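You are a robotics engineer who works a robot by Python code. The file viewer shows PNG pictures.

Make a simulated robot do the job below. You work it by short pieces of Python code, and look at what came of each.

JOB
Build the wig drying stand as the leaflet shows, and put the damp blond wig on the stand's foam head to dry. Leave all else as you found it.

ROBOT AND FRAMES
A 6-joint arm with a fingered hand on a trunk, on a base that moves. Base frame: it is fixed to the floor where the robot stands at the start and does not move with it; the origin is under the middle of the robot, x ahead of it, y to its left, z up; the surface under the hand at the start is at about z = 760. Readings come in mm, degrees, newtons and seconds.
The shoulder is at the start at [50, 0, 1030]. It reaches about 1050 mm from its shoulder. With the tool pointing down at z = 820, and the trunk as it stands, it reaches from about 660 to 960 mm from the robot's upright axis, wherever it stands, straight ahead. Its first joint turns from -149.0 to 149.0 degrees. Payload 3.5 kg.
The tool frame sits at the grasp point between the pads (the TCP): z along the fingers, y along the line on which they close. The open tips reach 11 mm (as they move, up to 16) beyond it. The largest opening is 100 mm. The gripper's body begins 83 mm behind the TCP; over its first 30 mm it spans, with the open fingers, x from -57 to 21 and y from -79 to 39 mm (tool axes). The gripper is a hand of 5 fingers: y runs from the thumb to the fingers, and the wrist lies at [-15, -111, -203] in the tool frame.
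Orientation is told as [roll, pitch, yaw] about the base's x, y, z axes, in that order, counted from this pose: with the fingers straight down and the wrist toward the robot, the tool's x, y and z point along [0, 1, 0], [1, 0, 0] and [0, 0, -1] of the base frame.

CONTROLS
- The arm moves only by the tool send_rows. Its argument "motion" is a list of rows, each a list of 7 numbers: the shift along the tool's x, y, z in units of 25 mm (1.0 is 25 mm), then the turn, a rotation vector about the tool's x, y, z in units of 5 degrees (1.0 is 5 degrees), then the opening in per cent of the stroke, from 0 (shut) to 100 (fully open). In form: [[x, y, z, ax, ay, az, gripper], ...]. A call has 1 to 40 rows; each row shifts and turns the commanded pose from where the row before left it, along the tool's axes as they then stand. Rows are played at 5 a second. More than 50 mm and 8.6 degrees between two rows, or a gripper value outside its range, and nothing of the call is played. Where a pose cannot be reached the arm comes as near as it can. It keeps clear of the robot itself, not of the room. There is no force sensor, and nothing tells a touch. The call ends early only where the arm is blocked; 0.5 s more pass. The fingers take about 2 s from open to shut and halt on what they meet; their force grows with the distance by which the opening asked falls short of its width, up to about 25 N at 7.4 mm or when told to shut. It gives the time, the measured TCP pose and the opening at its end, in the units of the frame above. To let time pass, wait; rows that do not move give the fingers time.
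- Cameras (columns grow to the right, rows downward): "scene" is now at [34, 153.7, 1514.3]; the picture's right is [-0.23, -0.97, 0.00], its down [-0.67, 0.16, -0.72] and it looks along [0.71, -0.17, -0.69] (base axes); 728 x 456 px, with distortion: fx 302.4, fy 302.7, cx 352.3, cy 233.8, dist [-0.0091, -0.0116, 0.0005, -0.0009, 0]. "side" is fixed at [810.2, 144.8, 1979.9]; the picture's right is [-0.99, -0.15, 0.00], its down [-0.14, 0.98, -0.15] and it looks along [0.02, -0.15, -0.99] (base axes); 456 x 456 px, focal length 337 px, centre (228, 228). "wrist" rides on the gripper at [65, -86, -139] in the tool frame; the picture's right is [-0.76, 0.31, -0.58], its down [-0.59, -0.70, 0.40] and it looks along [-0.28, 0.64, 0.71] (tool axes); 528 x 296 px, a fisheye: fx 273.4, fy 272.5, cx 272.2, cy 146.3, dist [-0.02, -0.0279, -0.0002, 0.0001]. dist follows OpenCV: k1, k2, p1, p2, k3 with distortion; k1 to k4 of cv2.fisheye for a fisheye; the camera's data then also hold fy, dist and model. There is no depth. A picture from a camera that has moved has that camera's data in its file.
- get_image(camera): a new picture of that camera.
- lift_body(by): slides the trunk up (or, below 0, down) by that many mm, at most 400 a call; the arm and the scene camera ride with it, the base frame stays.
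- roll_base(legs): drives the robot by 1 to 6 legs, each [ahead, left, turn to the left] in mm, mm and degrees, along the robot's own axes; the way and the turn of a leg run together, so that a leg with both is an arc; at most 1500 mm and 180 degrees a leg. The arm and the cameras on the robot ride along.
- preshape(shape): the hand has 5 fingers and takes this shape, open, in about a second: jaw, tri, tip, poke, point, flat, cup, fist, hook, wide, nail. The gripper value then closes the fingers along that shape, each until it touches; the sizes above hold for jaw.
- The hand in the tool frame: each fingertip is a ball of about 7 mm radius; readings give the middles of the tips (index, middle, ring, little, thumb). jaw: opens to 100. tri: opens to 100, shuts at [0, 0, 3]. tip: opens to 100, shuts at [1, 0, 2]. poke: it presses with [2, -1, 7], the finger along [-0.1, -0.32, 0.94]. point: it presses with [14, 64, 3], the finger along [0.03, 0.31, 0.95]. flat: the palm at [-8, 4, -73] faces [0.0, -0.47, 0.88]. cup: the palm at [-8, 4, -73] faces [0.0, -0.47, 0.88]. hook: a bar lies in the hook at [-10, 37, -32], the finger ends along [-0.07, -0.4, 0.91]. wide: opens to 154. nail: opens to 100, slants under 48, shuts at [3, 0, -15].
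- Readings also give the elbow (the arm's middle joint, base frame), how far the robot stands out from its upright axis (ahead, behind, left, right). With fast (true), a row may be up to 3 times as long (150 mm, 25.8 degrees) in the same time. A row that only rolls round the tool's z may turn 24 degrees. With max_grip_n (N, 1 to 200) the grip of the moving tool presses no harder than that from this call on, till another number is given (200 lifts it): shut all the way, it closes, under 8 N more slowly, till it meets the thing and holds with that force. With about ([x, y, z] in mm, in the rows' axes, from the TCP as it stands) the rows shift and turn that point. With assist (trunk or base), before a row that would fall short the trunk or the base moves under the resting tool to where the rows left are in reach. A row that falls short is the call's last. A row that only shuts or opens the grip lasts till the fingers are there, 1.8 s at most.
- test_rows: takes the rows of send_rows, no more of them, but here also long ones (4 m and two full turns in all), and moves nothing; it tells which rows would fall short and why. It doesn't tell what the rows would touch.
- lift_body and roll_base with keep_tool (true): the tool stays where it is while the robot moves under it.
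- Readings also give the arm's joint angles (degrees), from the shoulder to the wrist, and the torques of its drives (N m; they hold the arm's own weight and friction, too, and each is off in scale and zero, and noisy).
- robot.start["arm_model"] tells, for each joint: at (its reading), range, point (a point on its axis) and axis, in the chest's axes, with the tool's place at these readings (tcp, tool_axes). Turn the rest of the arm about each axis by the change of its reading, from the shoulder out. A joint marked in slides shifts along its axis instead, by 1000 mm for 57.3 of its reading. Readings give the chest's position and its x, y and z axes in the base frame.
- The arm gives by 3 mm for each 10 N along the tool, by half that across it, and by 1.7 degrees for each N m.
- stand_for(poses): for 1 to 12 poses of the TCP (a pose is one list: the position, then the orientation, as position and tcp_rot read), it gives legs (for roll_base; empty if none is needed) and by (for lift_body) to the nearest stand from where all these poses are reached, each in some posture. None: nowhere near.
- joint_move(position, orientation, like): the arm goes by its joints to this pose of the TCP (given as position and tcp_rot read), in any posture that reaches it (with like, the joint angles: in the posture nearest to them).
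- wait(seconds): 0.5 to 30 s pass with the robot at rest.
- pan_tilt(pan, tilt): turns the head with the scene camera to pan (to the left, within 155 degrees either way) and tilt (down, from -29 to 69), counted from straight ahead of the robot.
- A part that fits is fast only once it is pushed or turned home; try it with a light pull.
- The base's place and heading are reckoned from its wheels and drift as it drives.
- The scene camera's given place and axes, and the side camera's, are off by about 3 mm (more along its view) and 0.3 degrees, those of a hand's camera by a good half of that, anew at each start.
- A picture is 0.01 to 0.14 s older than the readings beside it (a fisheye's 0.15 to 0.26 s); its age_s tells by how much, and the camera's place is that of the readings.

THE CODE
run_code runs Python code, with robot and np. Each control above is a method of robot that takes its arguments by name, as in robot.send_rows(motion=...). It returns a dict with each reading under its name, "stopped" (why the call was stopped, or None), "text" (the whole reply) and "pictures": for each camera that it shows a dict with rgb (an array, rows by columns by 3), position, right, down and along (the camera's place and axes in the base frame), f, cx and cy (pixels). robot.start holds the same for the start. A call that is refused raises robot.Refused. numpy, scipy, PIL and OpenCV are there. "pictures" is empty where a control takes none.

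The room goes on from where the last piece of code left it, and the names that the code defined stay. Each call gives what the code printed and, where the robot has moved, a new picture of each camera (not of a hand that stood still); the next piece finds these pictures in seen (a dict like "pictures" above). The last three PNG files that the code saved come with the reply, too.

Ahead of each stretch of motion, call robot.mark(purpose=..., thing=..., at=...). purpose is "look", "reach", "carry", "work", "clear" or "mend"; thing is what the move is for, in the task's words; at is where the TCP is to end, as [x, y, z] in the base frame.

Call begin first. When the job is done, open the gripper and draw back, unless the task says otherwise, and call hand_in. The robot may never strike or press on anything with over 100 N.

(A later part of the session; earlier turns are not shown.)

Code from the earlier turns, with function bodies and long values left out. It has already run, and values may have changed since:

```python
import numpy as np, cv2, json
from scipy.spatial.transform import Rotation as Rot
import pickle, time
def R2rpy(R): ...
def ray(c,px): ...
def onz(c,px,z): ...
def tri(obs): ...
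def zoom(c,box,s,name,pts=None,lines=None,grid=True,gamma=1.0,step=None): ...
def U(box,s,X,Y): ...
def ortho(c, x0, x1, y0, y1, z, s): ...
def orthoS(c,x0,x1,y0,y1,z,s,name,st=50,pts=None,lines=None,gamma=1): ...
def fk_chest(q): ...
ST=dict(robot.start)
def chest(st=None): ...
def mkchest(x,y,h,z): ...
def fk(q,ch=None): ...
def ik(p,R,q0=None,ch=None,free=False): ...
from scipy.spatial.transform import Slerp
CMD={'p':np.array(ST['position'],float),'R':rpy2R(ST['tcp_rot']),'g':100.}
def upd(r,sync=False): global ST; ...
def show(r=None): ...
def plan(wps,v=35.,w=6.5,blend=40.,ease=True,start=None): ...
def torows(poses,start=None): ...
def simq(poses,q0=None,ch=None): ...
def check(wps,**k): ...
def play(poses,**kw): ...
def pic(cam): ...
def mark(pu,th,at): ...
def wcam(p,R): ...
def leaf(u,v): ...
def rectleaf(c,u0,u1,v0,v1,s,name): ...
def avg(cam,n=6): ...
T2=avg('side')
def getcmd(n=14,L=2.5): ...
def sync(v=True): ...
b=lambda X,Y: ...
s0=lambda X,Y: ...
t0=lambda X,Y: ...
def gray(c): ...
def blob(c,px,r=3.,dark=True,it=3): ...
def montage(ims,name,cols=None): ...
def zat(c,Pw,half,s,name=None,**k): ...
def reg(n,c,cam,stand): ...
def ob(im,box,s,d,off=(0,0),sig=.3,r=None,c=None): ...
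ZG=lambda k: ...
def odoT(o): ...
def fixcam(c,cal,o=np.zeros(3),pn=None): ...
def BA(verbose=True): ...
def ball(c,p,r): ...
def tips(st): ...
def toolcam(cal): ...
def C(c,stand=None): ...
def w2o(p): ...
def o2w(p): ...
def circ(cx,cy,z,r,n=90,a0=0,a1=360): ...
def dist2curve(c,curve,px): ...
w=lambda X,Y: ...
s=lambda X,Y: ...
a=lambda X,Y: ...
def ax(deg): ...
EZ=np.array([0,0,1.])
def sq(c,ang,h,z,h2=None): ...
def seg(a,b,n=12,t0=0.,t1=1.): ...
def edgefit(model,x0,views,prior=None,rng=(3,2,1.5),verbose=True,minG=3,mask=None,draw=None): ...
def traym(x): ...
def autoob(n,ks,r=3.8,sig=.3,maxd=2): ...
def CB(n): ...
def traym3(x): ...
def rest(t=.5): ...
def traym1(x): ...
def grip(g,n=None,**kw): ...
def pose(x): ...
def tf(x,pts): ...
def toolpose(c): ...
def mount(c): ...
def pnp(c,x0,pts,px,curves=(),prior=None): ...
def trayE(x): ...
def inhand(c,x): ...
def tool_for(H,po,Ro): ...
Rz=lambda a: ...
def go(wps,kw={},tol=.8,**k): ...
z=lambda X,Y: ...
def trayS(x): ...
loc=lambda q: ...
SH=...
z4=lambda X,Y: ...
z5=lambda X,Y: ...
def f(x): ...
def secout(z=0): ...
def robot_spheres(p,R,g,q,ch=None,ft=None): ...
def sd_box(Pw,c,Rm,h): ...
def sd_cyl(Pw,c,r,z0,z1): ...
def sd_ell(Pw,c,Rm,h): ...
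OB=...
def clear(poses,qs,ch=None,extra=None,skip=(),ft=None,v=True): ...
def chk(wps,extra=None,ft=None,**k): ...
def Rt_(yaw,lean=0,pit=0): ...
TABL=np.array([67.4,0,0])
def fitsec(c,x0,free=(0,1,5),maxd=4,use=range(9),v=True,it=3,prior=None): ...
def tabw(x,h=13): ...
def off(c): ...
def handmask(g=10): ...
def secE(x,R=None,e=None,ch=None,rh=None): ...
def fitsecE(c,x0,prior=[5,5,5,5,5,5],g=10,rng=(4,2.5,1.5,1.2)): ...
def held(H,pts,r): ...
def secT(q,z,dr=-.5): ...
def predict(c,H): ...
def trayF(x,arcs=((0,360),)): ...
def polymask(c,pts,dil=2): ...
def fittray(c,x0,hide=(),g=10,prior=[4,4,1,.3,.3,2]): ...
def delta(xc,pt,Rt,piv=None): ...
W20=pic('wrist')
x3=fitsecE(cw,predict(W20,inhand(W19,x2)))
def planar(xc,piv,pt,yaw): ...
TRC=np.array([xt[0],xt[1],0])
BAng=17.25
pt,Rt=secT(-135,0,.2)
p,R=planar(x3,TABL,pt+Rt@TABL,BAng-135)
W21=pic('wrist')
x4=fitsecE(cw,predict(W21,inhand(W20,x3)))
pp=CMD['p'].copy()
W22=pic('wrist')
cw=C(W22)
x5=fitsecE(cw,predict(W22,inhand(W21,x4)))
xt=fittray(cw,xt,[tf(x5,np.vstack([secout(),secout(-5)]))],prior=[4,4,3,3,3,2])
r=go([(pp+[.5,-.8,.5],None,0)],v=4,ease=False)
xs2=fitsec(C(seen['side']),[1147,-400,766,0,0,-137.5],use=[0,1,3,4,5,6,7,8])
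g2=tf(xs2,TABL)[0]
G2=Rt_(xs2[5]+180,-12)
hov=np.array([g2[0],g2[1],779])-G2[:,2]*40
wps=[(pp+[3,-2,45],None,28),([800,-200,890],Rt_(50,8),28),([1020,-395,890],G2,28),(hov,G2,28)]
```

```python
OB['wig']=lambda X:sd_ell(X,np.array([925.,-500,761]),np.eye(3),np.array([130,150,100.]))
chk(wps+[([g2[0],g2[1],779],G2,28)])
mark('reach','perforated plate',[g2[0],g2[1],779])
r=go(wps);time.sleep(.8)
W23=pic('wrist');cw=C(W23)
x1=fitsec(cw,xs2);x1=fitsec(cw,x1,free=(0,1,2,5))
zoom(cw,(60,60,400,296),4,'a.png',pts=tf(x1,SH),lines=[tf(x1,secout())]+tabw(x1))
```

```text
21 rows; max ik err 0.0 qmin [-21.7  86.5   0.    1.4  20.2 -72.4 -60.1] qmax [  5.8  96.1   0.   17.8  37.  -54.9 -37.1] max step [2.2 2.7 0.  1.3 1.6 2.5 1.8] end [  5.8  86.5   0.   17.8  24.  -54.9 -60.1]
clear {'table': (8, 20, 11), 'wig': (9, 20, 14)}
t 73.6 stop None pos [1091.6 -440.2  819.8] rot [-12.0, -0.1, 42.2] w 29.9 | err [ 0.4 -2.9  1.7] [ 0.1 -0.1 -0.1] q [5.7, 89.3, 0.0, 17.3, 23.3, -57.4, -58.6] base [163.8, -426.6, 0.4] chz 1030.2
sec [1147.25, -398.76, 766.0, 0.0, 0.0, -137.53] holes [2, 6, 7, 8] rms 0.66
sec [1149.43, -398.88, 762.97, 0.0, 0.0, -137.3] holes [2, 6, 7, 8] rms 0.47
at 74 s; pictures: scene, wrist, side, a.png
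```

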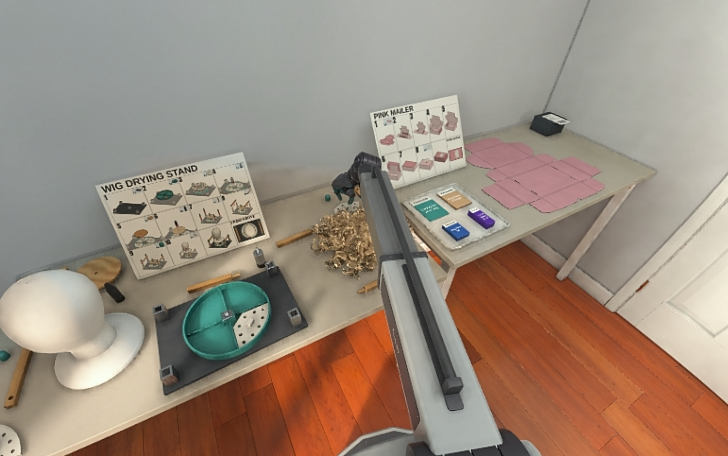

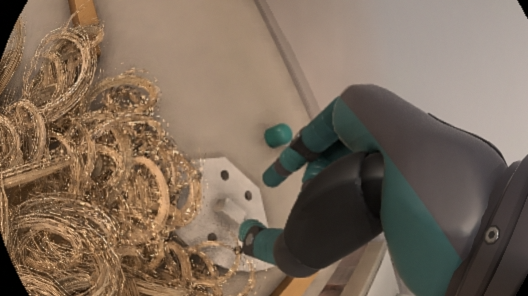

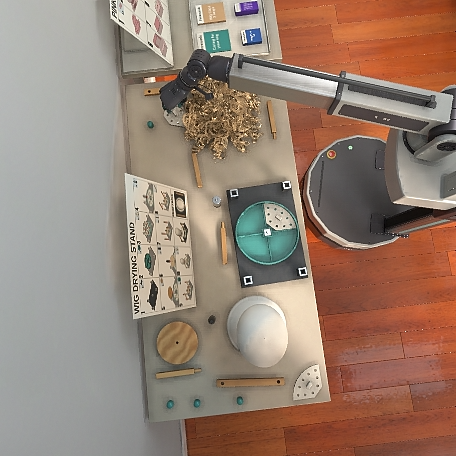

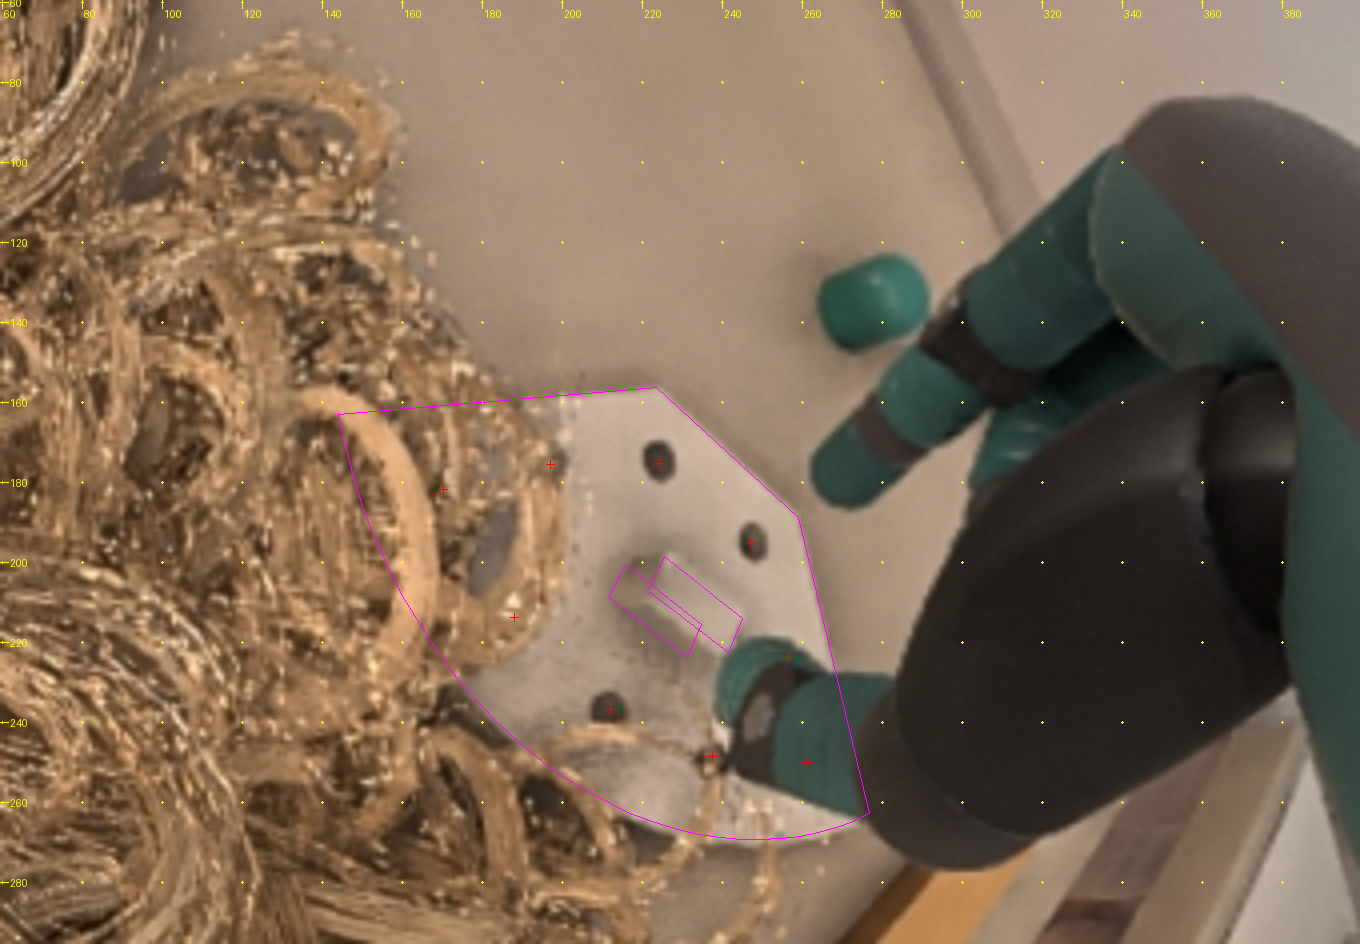

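```python
x1=np.array([1147.6,-398.8,765.5,0,0,-137.5])
o,oR=off(W23);o=(o+np.array(ST['position'])-CMD['p'])/2;print(o)
t=tf(x1,TABL)[0];t[2]=774.6
G1=Rt_(x1[5]+180,-12);pg=t-G1@np.array([.6,.8,3.2])-o
r=go([(pg-G1[:,2]*12,G1,26),(pg,G1,22)],v=12,blend=5)
grip(0,15);time.sleep(.7)
mark('carry','perforated plate',[635,-5,795])
r=go([(pg+[10,3,14],None,0),(pg+[18,12,55],None,0),(pg+[-5,40,105],None,0)],v=22,blend=10);time.sleep(.7);print(r['fingertips'])
W24=pic('wrist');cw=C(W24);p,R=toolpose(W24)
x0=np.r_[x1[:3]+(p-pg-o),0,0,x1[5]];x2=fitsecE(cw,x0);Hs=inhand(W24,x2)
zoom(cw,(110,100,370,296),5,'a.png',lines=[e[0] for e in secE(x2)]+tabw(x2))
```

```text
[ 0.3 -3.1  1.1]
t 75.3 stop None pos [1095.5 -444.1  777.3] rot [-12.0, -0.1, 42.2] w 24.8 | err [-1.5 -2.4  0.6] [ 0.1 -0.1 -0.3] q [5.9, 86.3, 0.0, 17.6, 24.2, -54.8, -60.2] base [163.8, -426.6, 0.4] chz 1030.3
t 76.7 stop None pos [1095.  -443.4  777.3] rot [-12.0, 0.0, 42.2] w 11.6 | err [-2.  -1.7  0.6] [-0.   0.  -0.3] q [5.9, 86.3, 0.0, 17.7, 24.2, -54.8, -60.2] base [163.8, -426.6, 0.4] chz 1030.2
tips [[2.5, 12.2, 3.3], [-7.5, -15.5, -49.3], [-23.1, -20.0, -53.3], [-32.2, -16.3, -63.2], [-0.7, -8.6, 2.5]]
t 79.0 stop None pos [1091.  -404.   881.9] rot [-12.0, -0.1, 42.2] w 7.9 | err [-1.  -2.3  0.2] [ 0.1 -0.1 -0.3] q [3.0, 93.9, 0.0, 17.3, 20.7, -60.7, -53.7] base [163.8, -426.6, 0.4] chz 1030.2
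[[0.8, 12.0, 2.7], [-7.5, -15.5, -49.3], [-23.2, -19.1, -54.8], [-32.2, -16.3, -63.2], [0.8, -10.7, 3.3]]
fit [1141.13, -359.67, 870.31, -1.4, 0.31, -139.12] sd [0.21, 0.13, 0.31, 0.26, 0.23, 0.12] n 82 med px 0.25
at 79 s; pictures: scene, wrist, side, a.png
```

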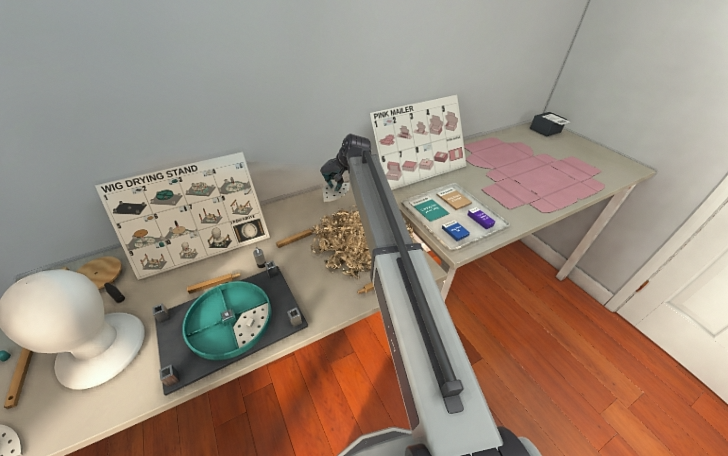

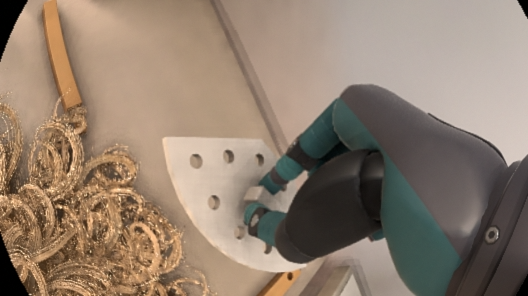

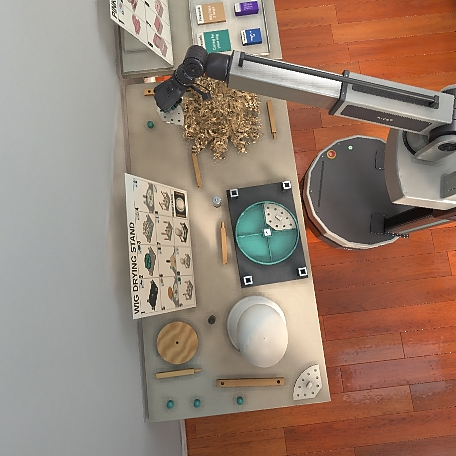

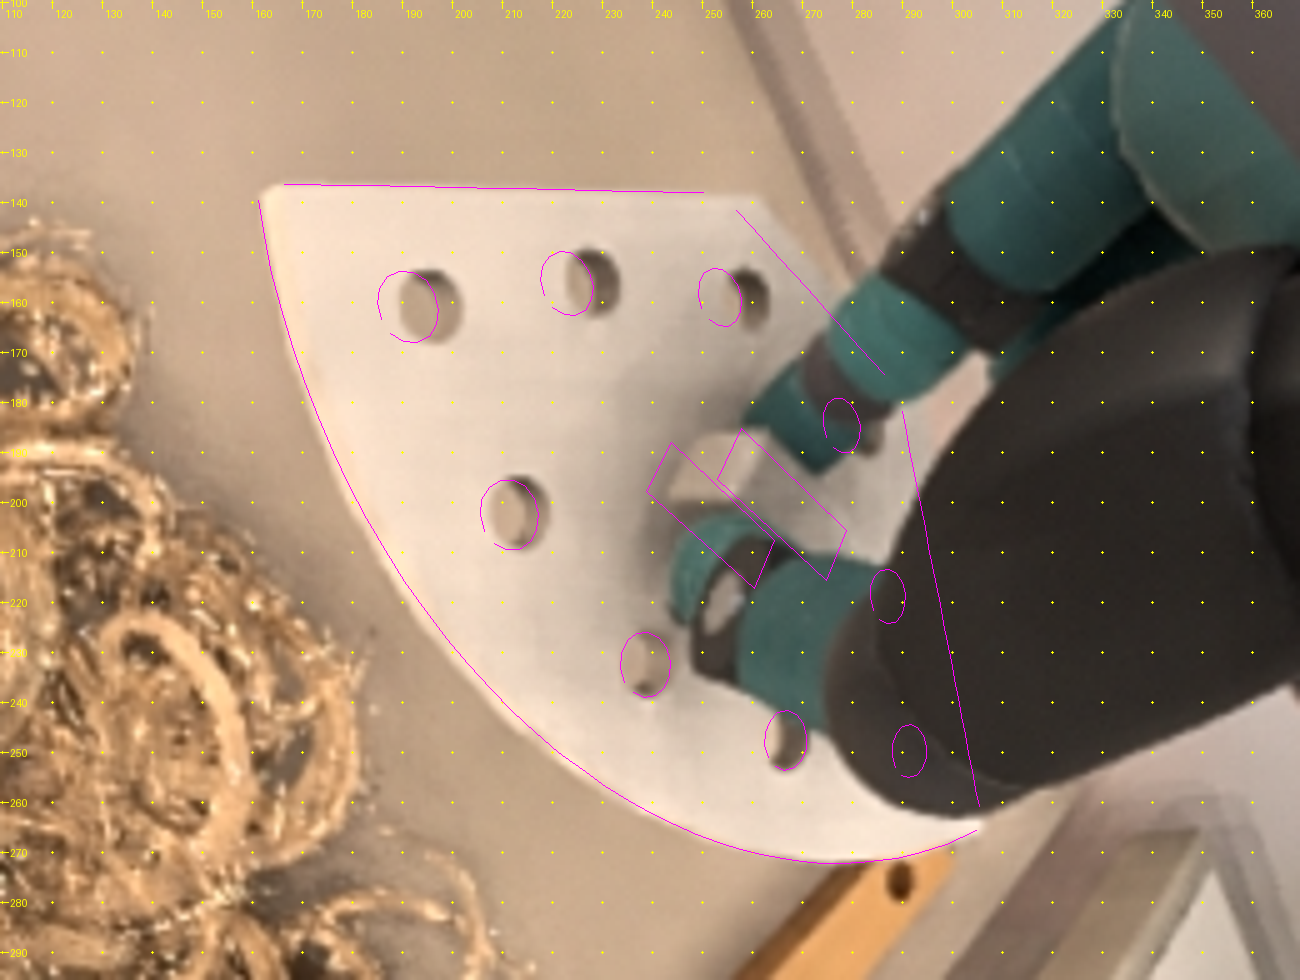

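```python
def fitsecE(c,x0,prior=[5,5,5,5,5,5],g=10,rng=(2.5,1.5,1.2),hide=None):
    x0=np.array(x0,float);p,R=pose(x0);cl=R.T@(np.array(c['position'])-p)
    def model(x):
        E=secE(x);out=E[:9]
        for (pts,pl),n in zip(E[9:12],[(-.707,-.707,0),(-.707,.707,0),(-1,0,0)]):
            loc=(pts-pose(x)[0])@pose(x)[1]
            if (cl-loc[0])@np.array(n)<5: out.append((pts,pl))
        loc=(E[12][0]-pose(x)[0])@pose(x)[1];l0=(secE(x0)[12][0]-p)@R;n=l0/np.linalg.norm(l0,axis=1)[:,None];ok=((cl-l0)*n).sum(1)<15
        if ok.sum()>2:out.append((E[12][0][ok],0))
        return [out]
    m=handmask(g)
    if hide is not None:m=m|hide
    return edgefit(model,x0,[c],mask=[m],rng=rng,prior=prior)
x2=pnp(cw,x0,np.vstack([SH[[0,8,7,1,2,3]],[[26.7,-22,0]]]),[(195.7,161),(228,156),(259,159.3),(213.7,202),(239,232.5),(267,248),(261,138.5)],prior=[9]*6)
x2=fitsecE(cw,x2);Hs=inhand(W24,x2);print(Hs[0]+Hs[1]@(TABL+8*EZ))
zoom(cw,(110,100,370,296),5,'a.png',lines=[e[0] for e in secE(x2)]+tabw(x2))
p,R=tool_for(Hs,*secT(135,806,0));print(p,R2rpy(R))
Rm=Slerp([0,1],Rot.from_matrix([CMD['R'],R]))
wps=[([880,-200,895],Rm(.45).as_matrix(),0),([690,-40,865],Rm(.92).as_matrix(),0),(p,R,0)]
OB['stud']=lambda X:sd_cyl(X,o2w(TRC),5,761,813)
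ex=held(Hs,secout(-2)[::3],3);chk(wps,extra=ex,v=32)
```

```text
pnp [1144.17, -361.82, 875.88, -2.11, 5.05, -140.32] rms 0.23
fit [1144.61, -361.8, 875.75, -1.74, 5.28, -140.32] sd [0.21, 0.11, 0.24, 0.26, 0.19, 0.1] n 109 med px 0.23
[-1.5  1.   3.9]
[634.7  -3.1 817.5] [-13.4   5.3 -25.4]
22 rows; max ik err 0.0 qmin [-53.9  89.7   0.    6.1 -34.2 -94.8 -51.2] qmax [  1.9  96.5   0.   16.6  19.1 -57.9  73.3] max step [3.2 1.5 0.  1.3 4.2 3.7 7.1] end [-53.9  89.7   0.    7.  -33.7 -94.8  73.3]
clear {'table': (40, 21, 35), 'column': (30, 12, 35), 'stud': (19, 19, 35)}
at 79 s; pictures: a.png
```

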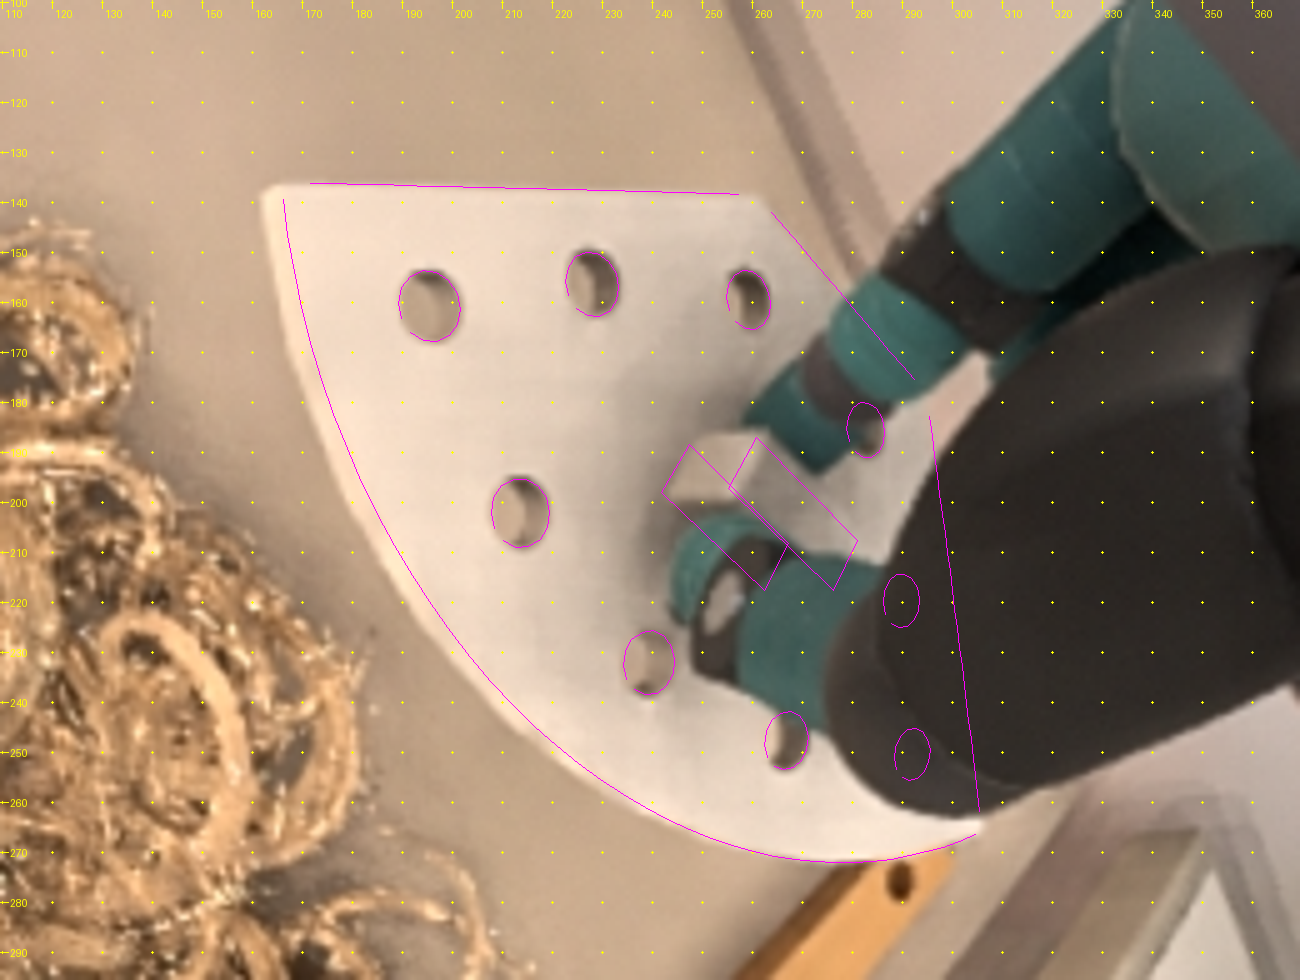

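```python
r=go(wps,v=32);time.sleep(.8)
W25=pic('wrist');cw=C(W25)
x2=fitsecE(cw,predict(W25,Hs))
hid=[tf(x2,np.vstack([secout(),secout(-5)]))]
xt=fittray(cw,[*TRC[:2],775.5,0,0,BAng],hid)
zoom(cw,(60,20,400,296),4,'a.png',lines=[e[0] for e in secE(x2)]+[e[0] for e in trayF(xt)])
```

```text
t 84.4 stop None pos [634.2  -4.3 816.6] rot [-13.8, 5.5, -25.6] w 8.3 | err [-0.5 -1.2 -0.9] [-0.3  0.4 -0.1] q [-53.5, 89.7, 0.0, 7.0, -33.5, -94.9, 72.9] base [163.8, -426.6, 0.4] chz 1028.7
fit [692.03, -35.67, 808.78, -1.43, 4.13, 153.07] sd [0.1, 0.45, 0.6, 0.36, 0.38, 0.2] n 45 med px 0.23
fit [693.2, -37.1, 777.67, 0.13, -0.14, 16.88] sd [0.06, 0.06, 0.1, 0.07, 0.07, 0.08] n 148 med px 0.15
at 84 s; pictures: scene, wrist, side, a.png
```

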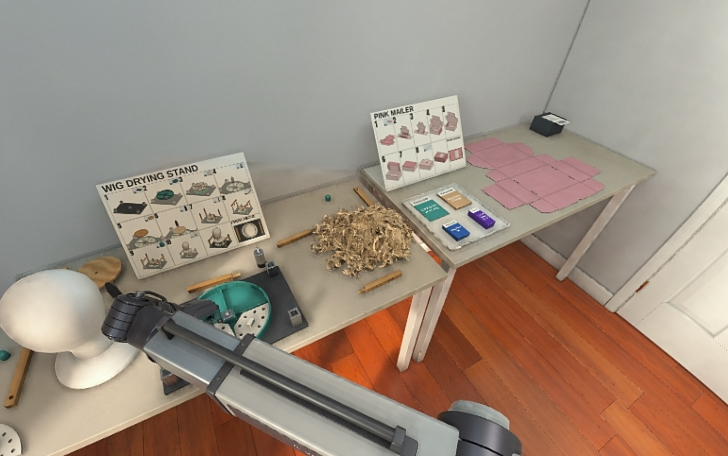

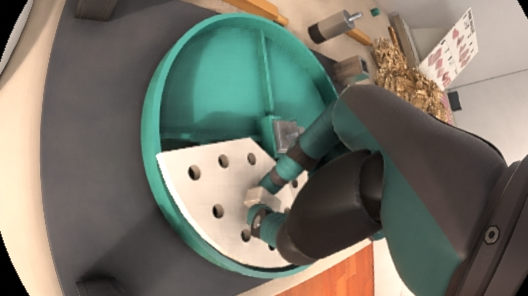

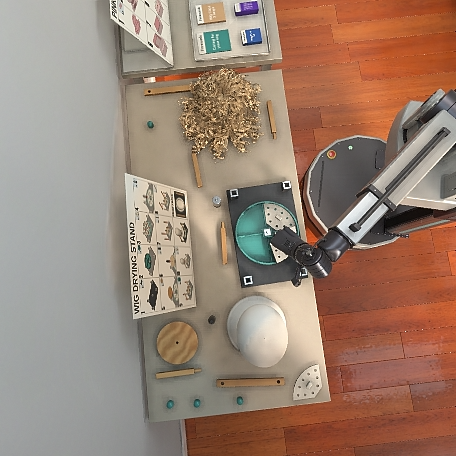

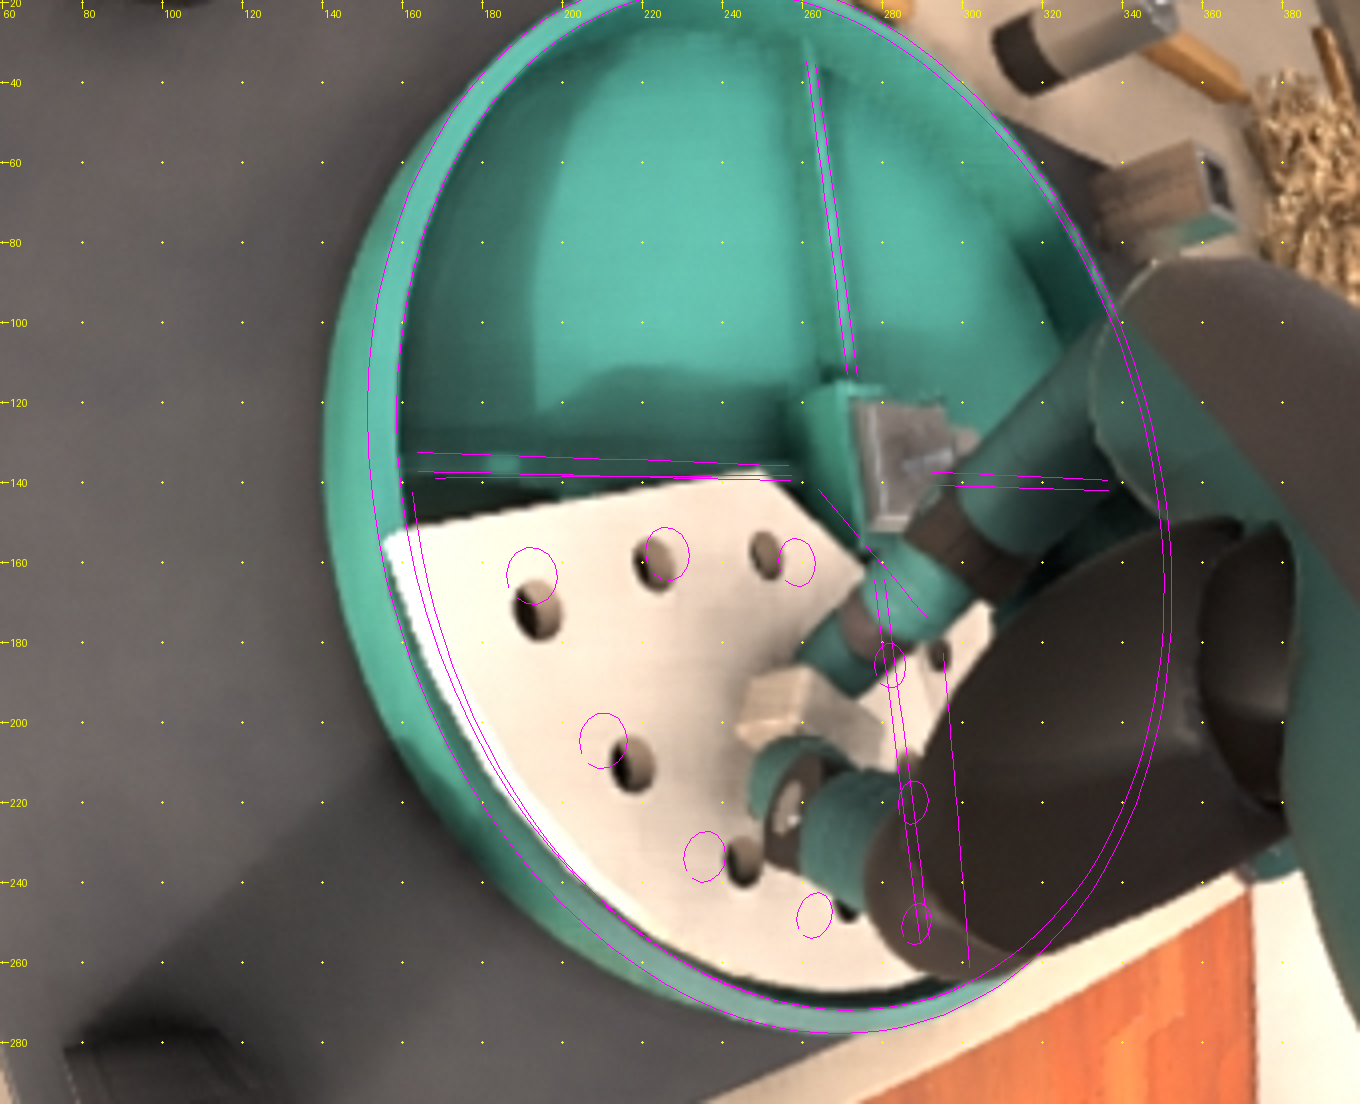

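```python
W26=pic('wrist');print(np.abs(W26['rgb'].astype(float)-W25['rgb']).mean());cw=C(W26);print(robot.test_rows(motion=[[0,0,0,0,0,0,0]])['text'],ST['fingertips'])
z=lambda X,Y:U((60,20),4,X,Y)
x2=pnp(cw,x2,np.vstack([SH[[0,8,7,1,2]],[[26.7,-22,0]]]),[z(537,610),z(654,564),z(765,555),z(632,765),z(743,862),z(760,468)],prior=[19]*6)
x2=fitsecE(cw,x2);Hs=inhand(W26,x2);print(Hs[0]+Hs[1]@(TABL+8*EZ))
hid=[tf(x2,np.vstack([secout(),secout(-5)]))]
xt=fittray(cw,xt,hid)
zoom(cw,(110,100,370,296),5,'a.png',lines=[e[0] for e in secE(x2)]+tabw(x2))
```

```text
2.42258736008736
every row is in reach
fingertips at the last pose, as now bent (base frame): [[645.0, -8.0, 813.0], [627.0, 4.0, 868.0], [618.0, -6.0, 878.0], [618.0, -14.0, 888.0], [625.0, 1.0, 817.0]] [[0.8, 12.0, 2.7], [-7.5, -15.5, -49.3], [-23.2, -19.1, -54.8], [-32.2, -16.3, -63.2], [0.1, -9.8, 2.3]]
pnp [696.69, -26.4, 797.33, -4.97, -6.54, 161.65] rms 0.19
fit [696.49, -27.04, 797.32, -4.5, -6.53, 161.45] sd [0.07, 0.2, 0.19, 0.22, 0.14, 0.08] n 103 med px 0.13
[-1.4  1.3  3.5]
fit [693.18, -37.12, 777.65, 0.11, -0.18, 17.09] sd [0.05, 0.06, 0.09, 0.07, 0.06, 0.06] n 162 med px 0.16
at 84 s; pictures: scene, wrist, side, a.png
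```

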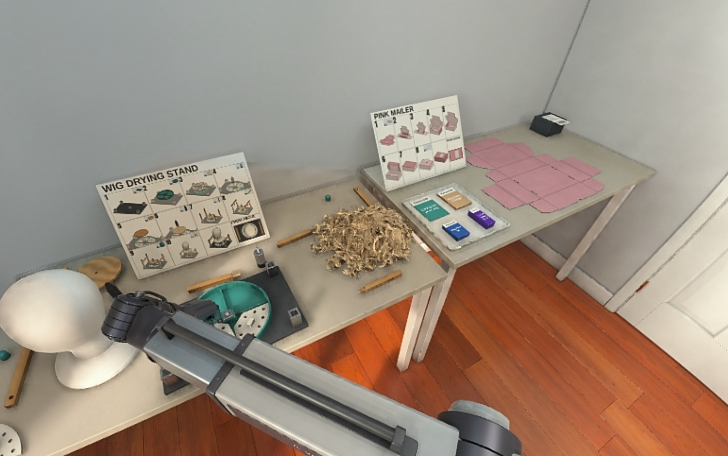

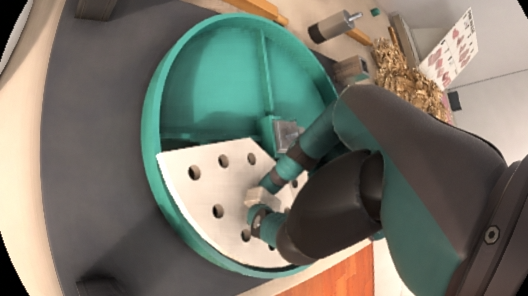

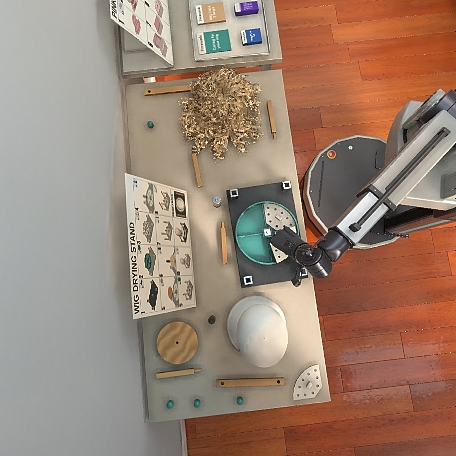

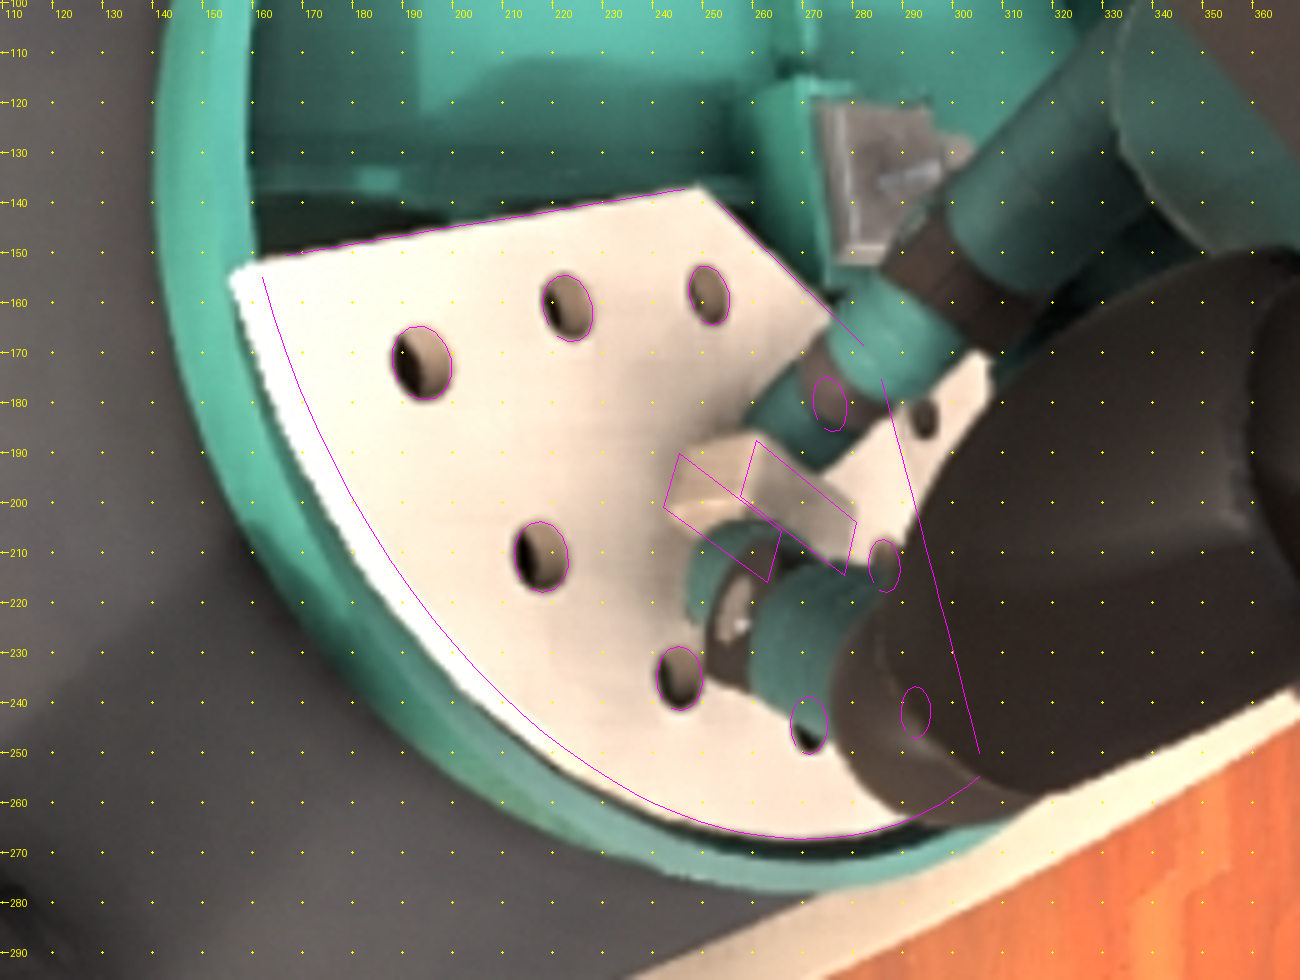

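```python
def secT(xt,q,h,dr=0.): a=xt[5]+q;return np.array([xt[0],xt[1],xt[2]+h])+dr*ax(a)[0],Rz(a)
def seccheck(Hs,xt,name='a.png',hid0=()):
    time.sleep(.7);w=pic('wrist');cw=C(w)
    x=fitsecE(cw,predict(w,Hs),rng=(4,2.5,1.5,1.2));xt=fittray(cw,xt,[tf(x,np.vstack([secout(),secout(-5)]))],prior=[4,4,2,.3,.3,2])
    Rt=Rz(xt[5]);q=((x[5]-xt[5]-45+45)//90)*90+45;Rq=Rz(xt[5]+q);l=(tf(x,[[0,0,0],[78,-73,0],[78,73,0],[107,0,0]])-xt[:3])@Rq
    print('quadrant',q,'apex',l[0],'yaw err %.2f'%(x[5]-xt[5]-q),'corner heights',l[1:,2])
    zoom(cw,(110,90,370,296),4.5,name,lines=[e[0] for e in secE(x)]);return w,x,xt,inhand(w,x)
p,R=delta(x2,*secT(xt,135,29,-2));print(p-CMD['p'],R2rpy(R))
wps=[(p+2*EZ,R,0),(p,R,0)];chk(wps);r=go(wps,v=5,w=2,ease=True)
w,x2,xt,Hs=seccheck(Hs,xt)
```

```text
[2.  0.5 1.4] [-17.1  -1.7 -34.6]
4 rows; max ik err 0.0 qmin [ -55.6   88.6    0.     7.3  -39.6 -102.9   74.5] qmax [-54.1  89.7   0.    8.7 -34.8 -96.3  80.8] max step [0.6 0.4 0.  0.6 2.  2.7 2.6] end [ -55.6   88.6    0.     8.7  -39.6 -102.9   80.8]
clear {'stud': (43, 0, 15)}
t 86.3 stop None pos [635.9  -3.  819.4] rot [-17.3, -1.7, -34.6] w 8.3 | err [-0.8 -0.3  0.5] [-0.2  0.1  0. ] q [-55.4, 88.7, 0.0, 8.7, -39.7, -102.9, 80.7] base [163.8, -426.6, 0.4] chz 1028.7
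fit [696.42, -37.2, 809.33, -0.27, 0.81, 151.35] sd [0.07, 0.2, 0.17, 0.21, 0.13, 0.08] n 105 med px 0.14
fit [694.49, -36.16, 774.99, 0.12, -0.04, 17.18] sd [0.06, 0.07, 0.12, 0.06, 0.06, 0.12] n 184 med px 0.17
quadrant 135.0 apex [-2.2  0.  34.3] yaw err -0.84 corner heights [33.6 32.9 32.8]
at 86 s; pictures: scene, wrist, side, a.png
```

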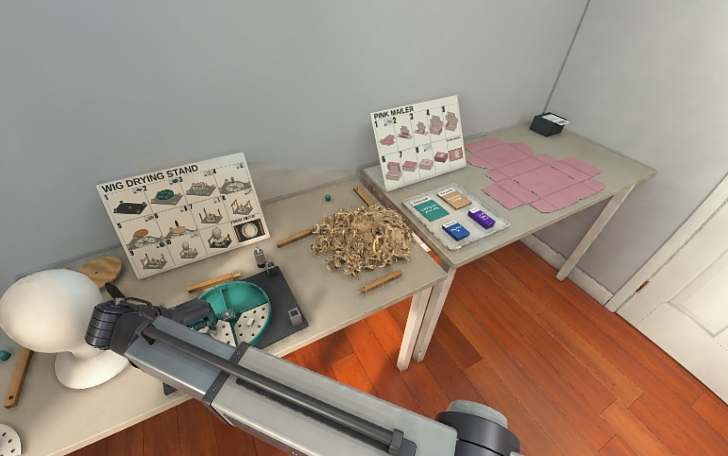

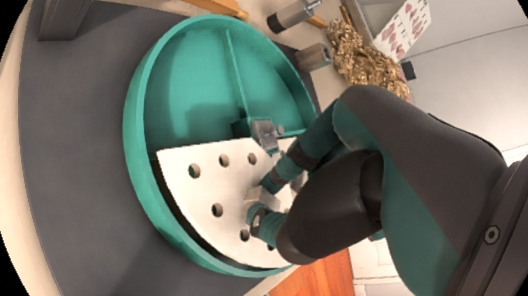

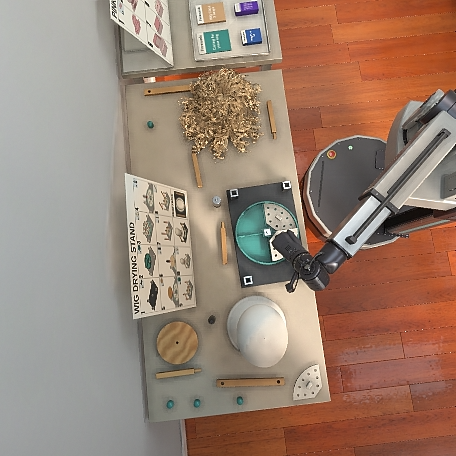

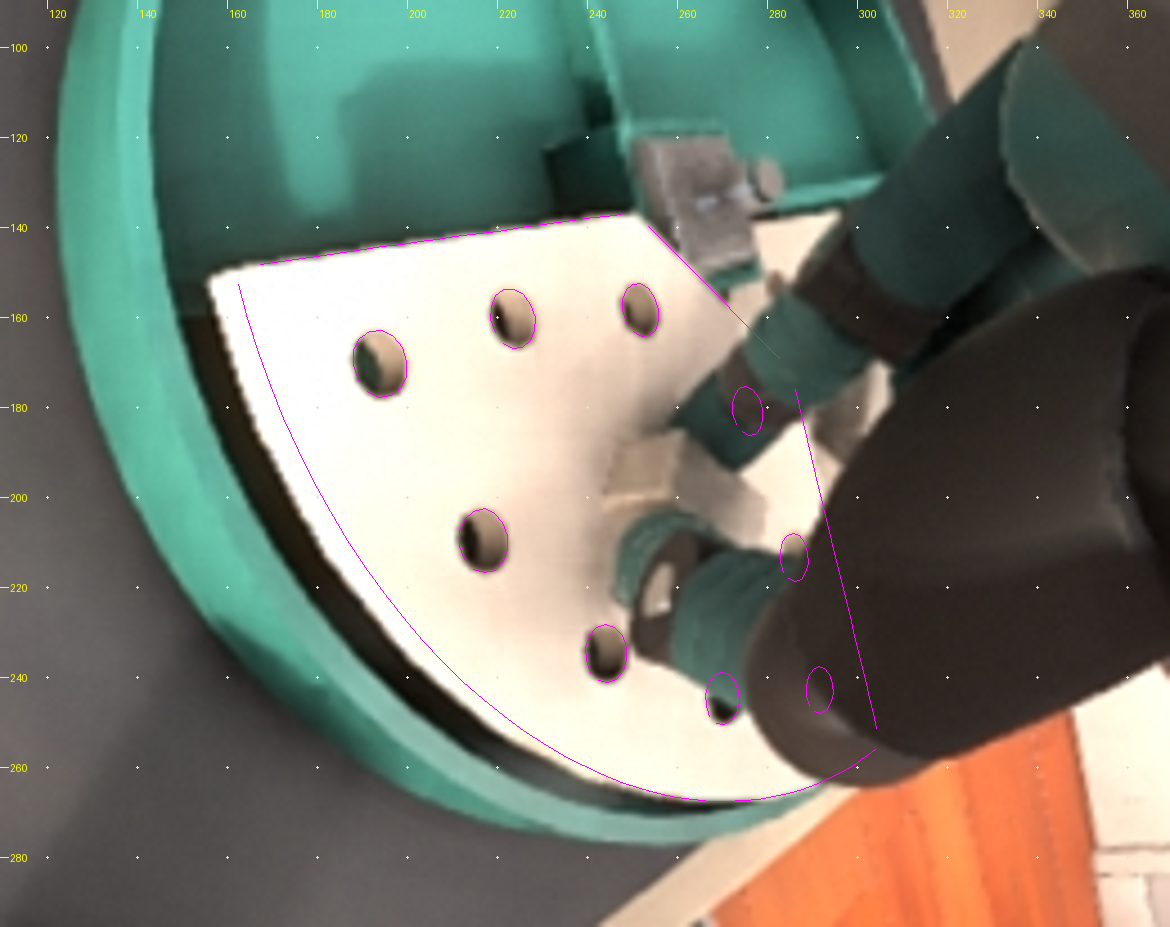

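```python
p1,R1=delta(x2,*secT(xt,135,30,-.8));p2,R2=delta(x2,*secT(xt,135,18.5,-.3))
r=go([(p1,R1,0),(p2,R2,0)],v=5,w=2,blend=2)
w,x2,xt,Hs=seccheck(Hs,xt)
```

```text
t 87.6 stop None pos [633.2  -2.6 804.1] rot [-17.7, -0.9, -33.8] w 8.3 | err [-1.5  0.1  0.1] [-0.2  0.2 -0. ] q [-55.4, 87.5, 0.0, 8.6, -38.8, -101.8, 80.5] base [163.8, -426.6, 0.4] chz 1028.7
fit [693.19, -37.44, 792.76, 0.23, -0.06, 151.97] sd [0.06, 0.19, 0.17, 0.21, 0.13, 0.08] n 105 med px 0.12
fit [693.45, -36.55, 774.17, 0.17, -0.08, 16.7] sd [0.07, 0.07, 0.11, 0.05, 0.06, 0.07] n 153 med px 0.17
quadrant 135.0 apex [-0.2  0.9 18.6] yaw err 0.27 corner heights [18.4 19.  18.7]
at 88 s; pictures: scene, wrist, side, a.png
```

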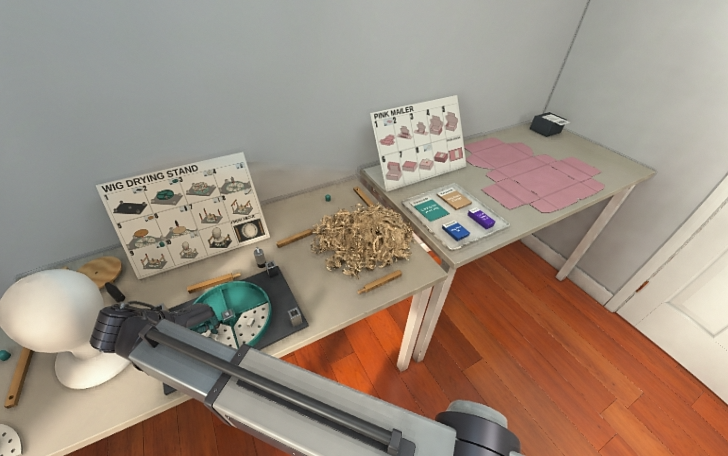

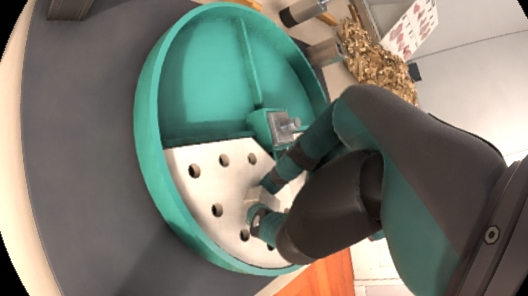

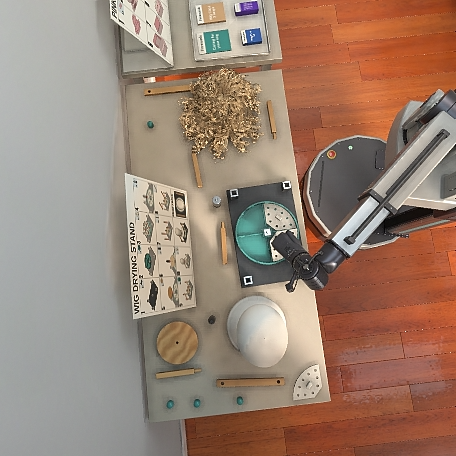

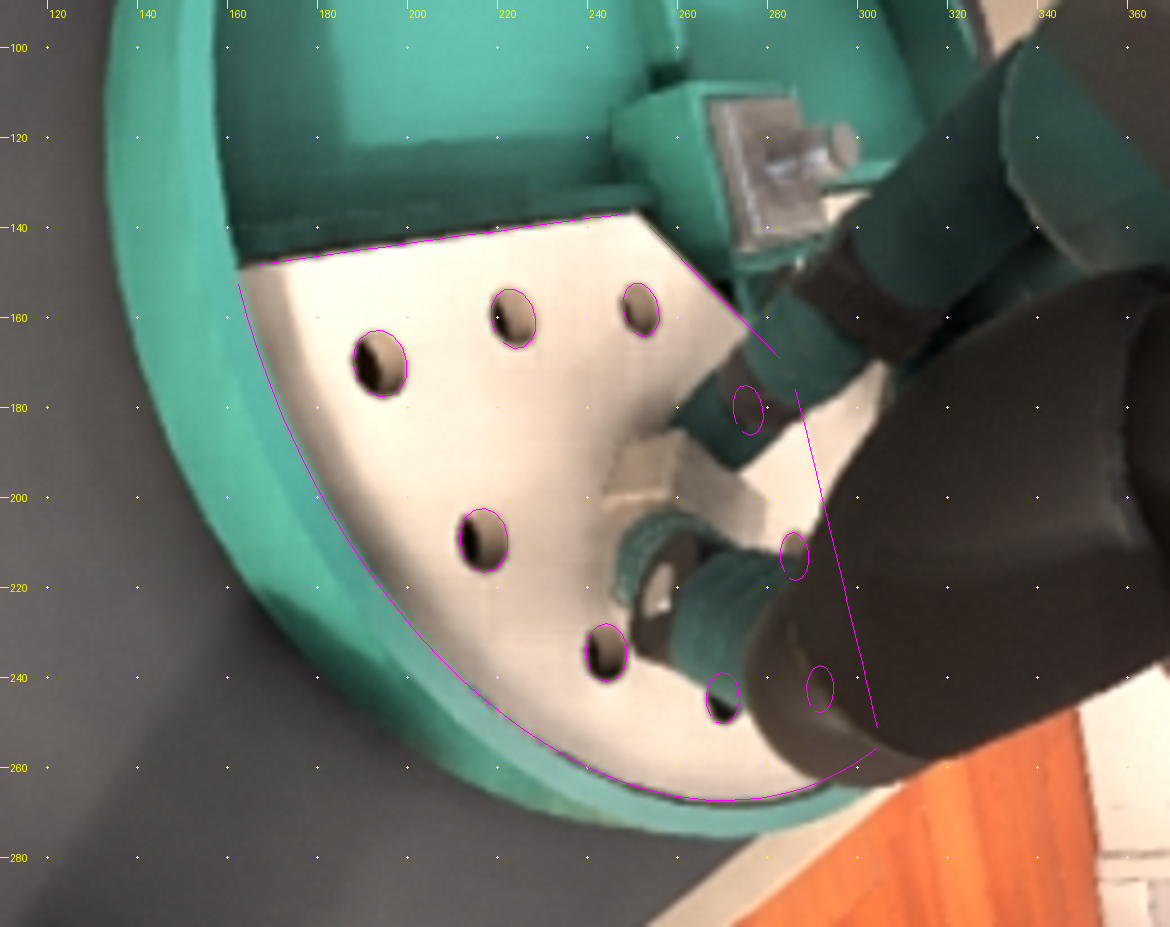

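```python
xt[5]=17.0
p1,R1=delta(x2,*secT(xt,135,16.5,.6));p2,R2=delta(x2,*secT(xt,135,6,.6))
r=go([(p1,R1,0),(p2,R2,0)],v=4,w=2,blend=1)
w,x2,xt,Hs=seccheck(Hs,xt)
```

```text
t 89.1 stop None pos [632.9  -1.4 794.9] rot [-17.7, -0.8, -34.1] w 9.2 | err [-1.4  0.2  3.5] [-0.3  0.4 -0.3] q [-55.4, 86.6, 0.0, 8.8, -38.7, -101.2, 81.2] base [163.8, -426.6, 0.4] chz 1029.5
fit [694.24, -37.03, 783.47, -0.47, 0.21, 151.97] sd [0.07, 0.2, 0.17, 0.22, 0.13, 0.08] n 101 med px 0.16
fit [694.32, -36.42, 774.16, 0.11, 0.03, 16.78] sd [0.06, 0.08, 0.09, 0.05, 0.07, 0.06] n 136 med px 0.15
quadrant 135.0 apex [-0.2  0.6  9.3] yaw err 0.20 corner heights [9.6 8.4 8.9]
at 89 s; pictures: scene, wrist, side, a.png
```

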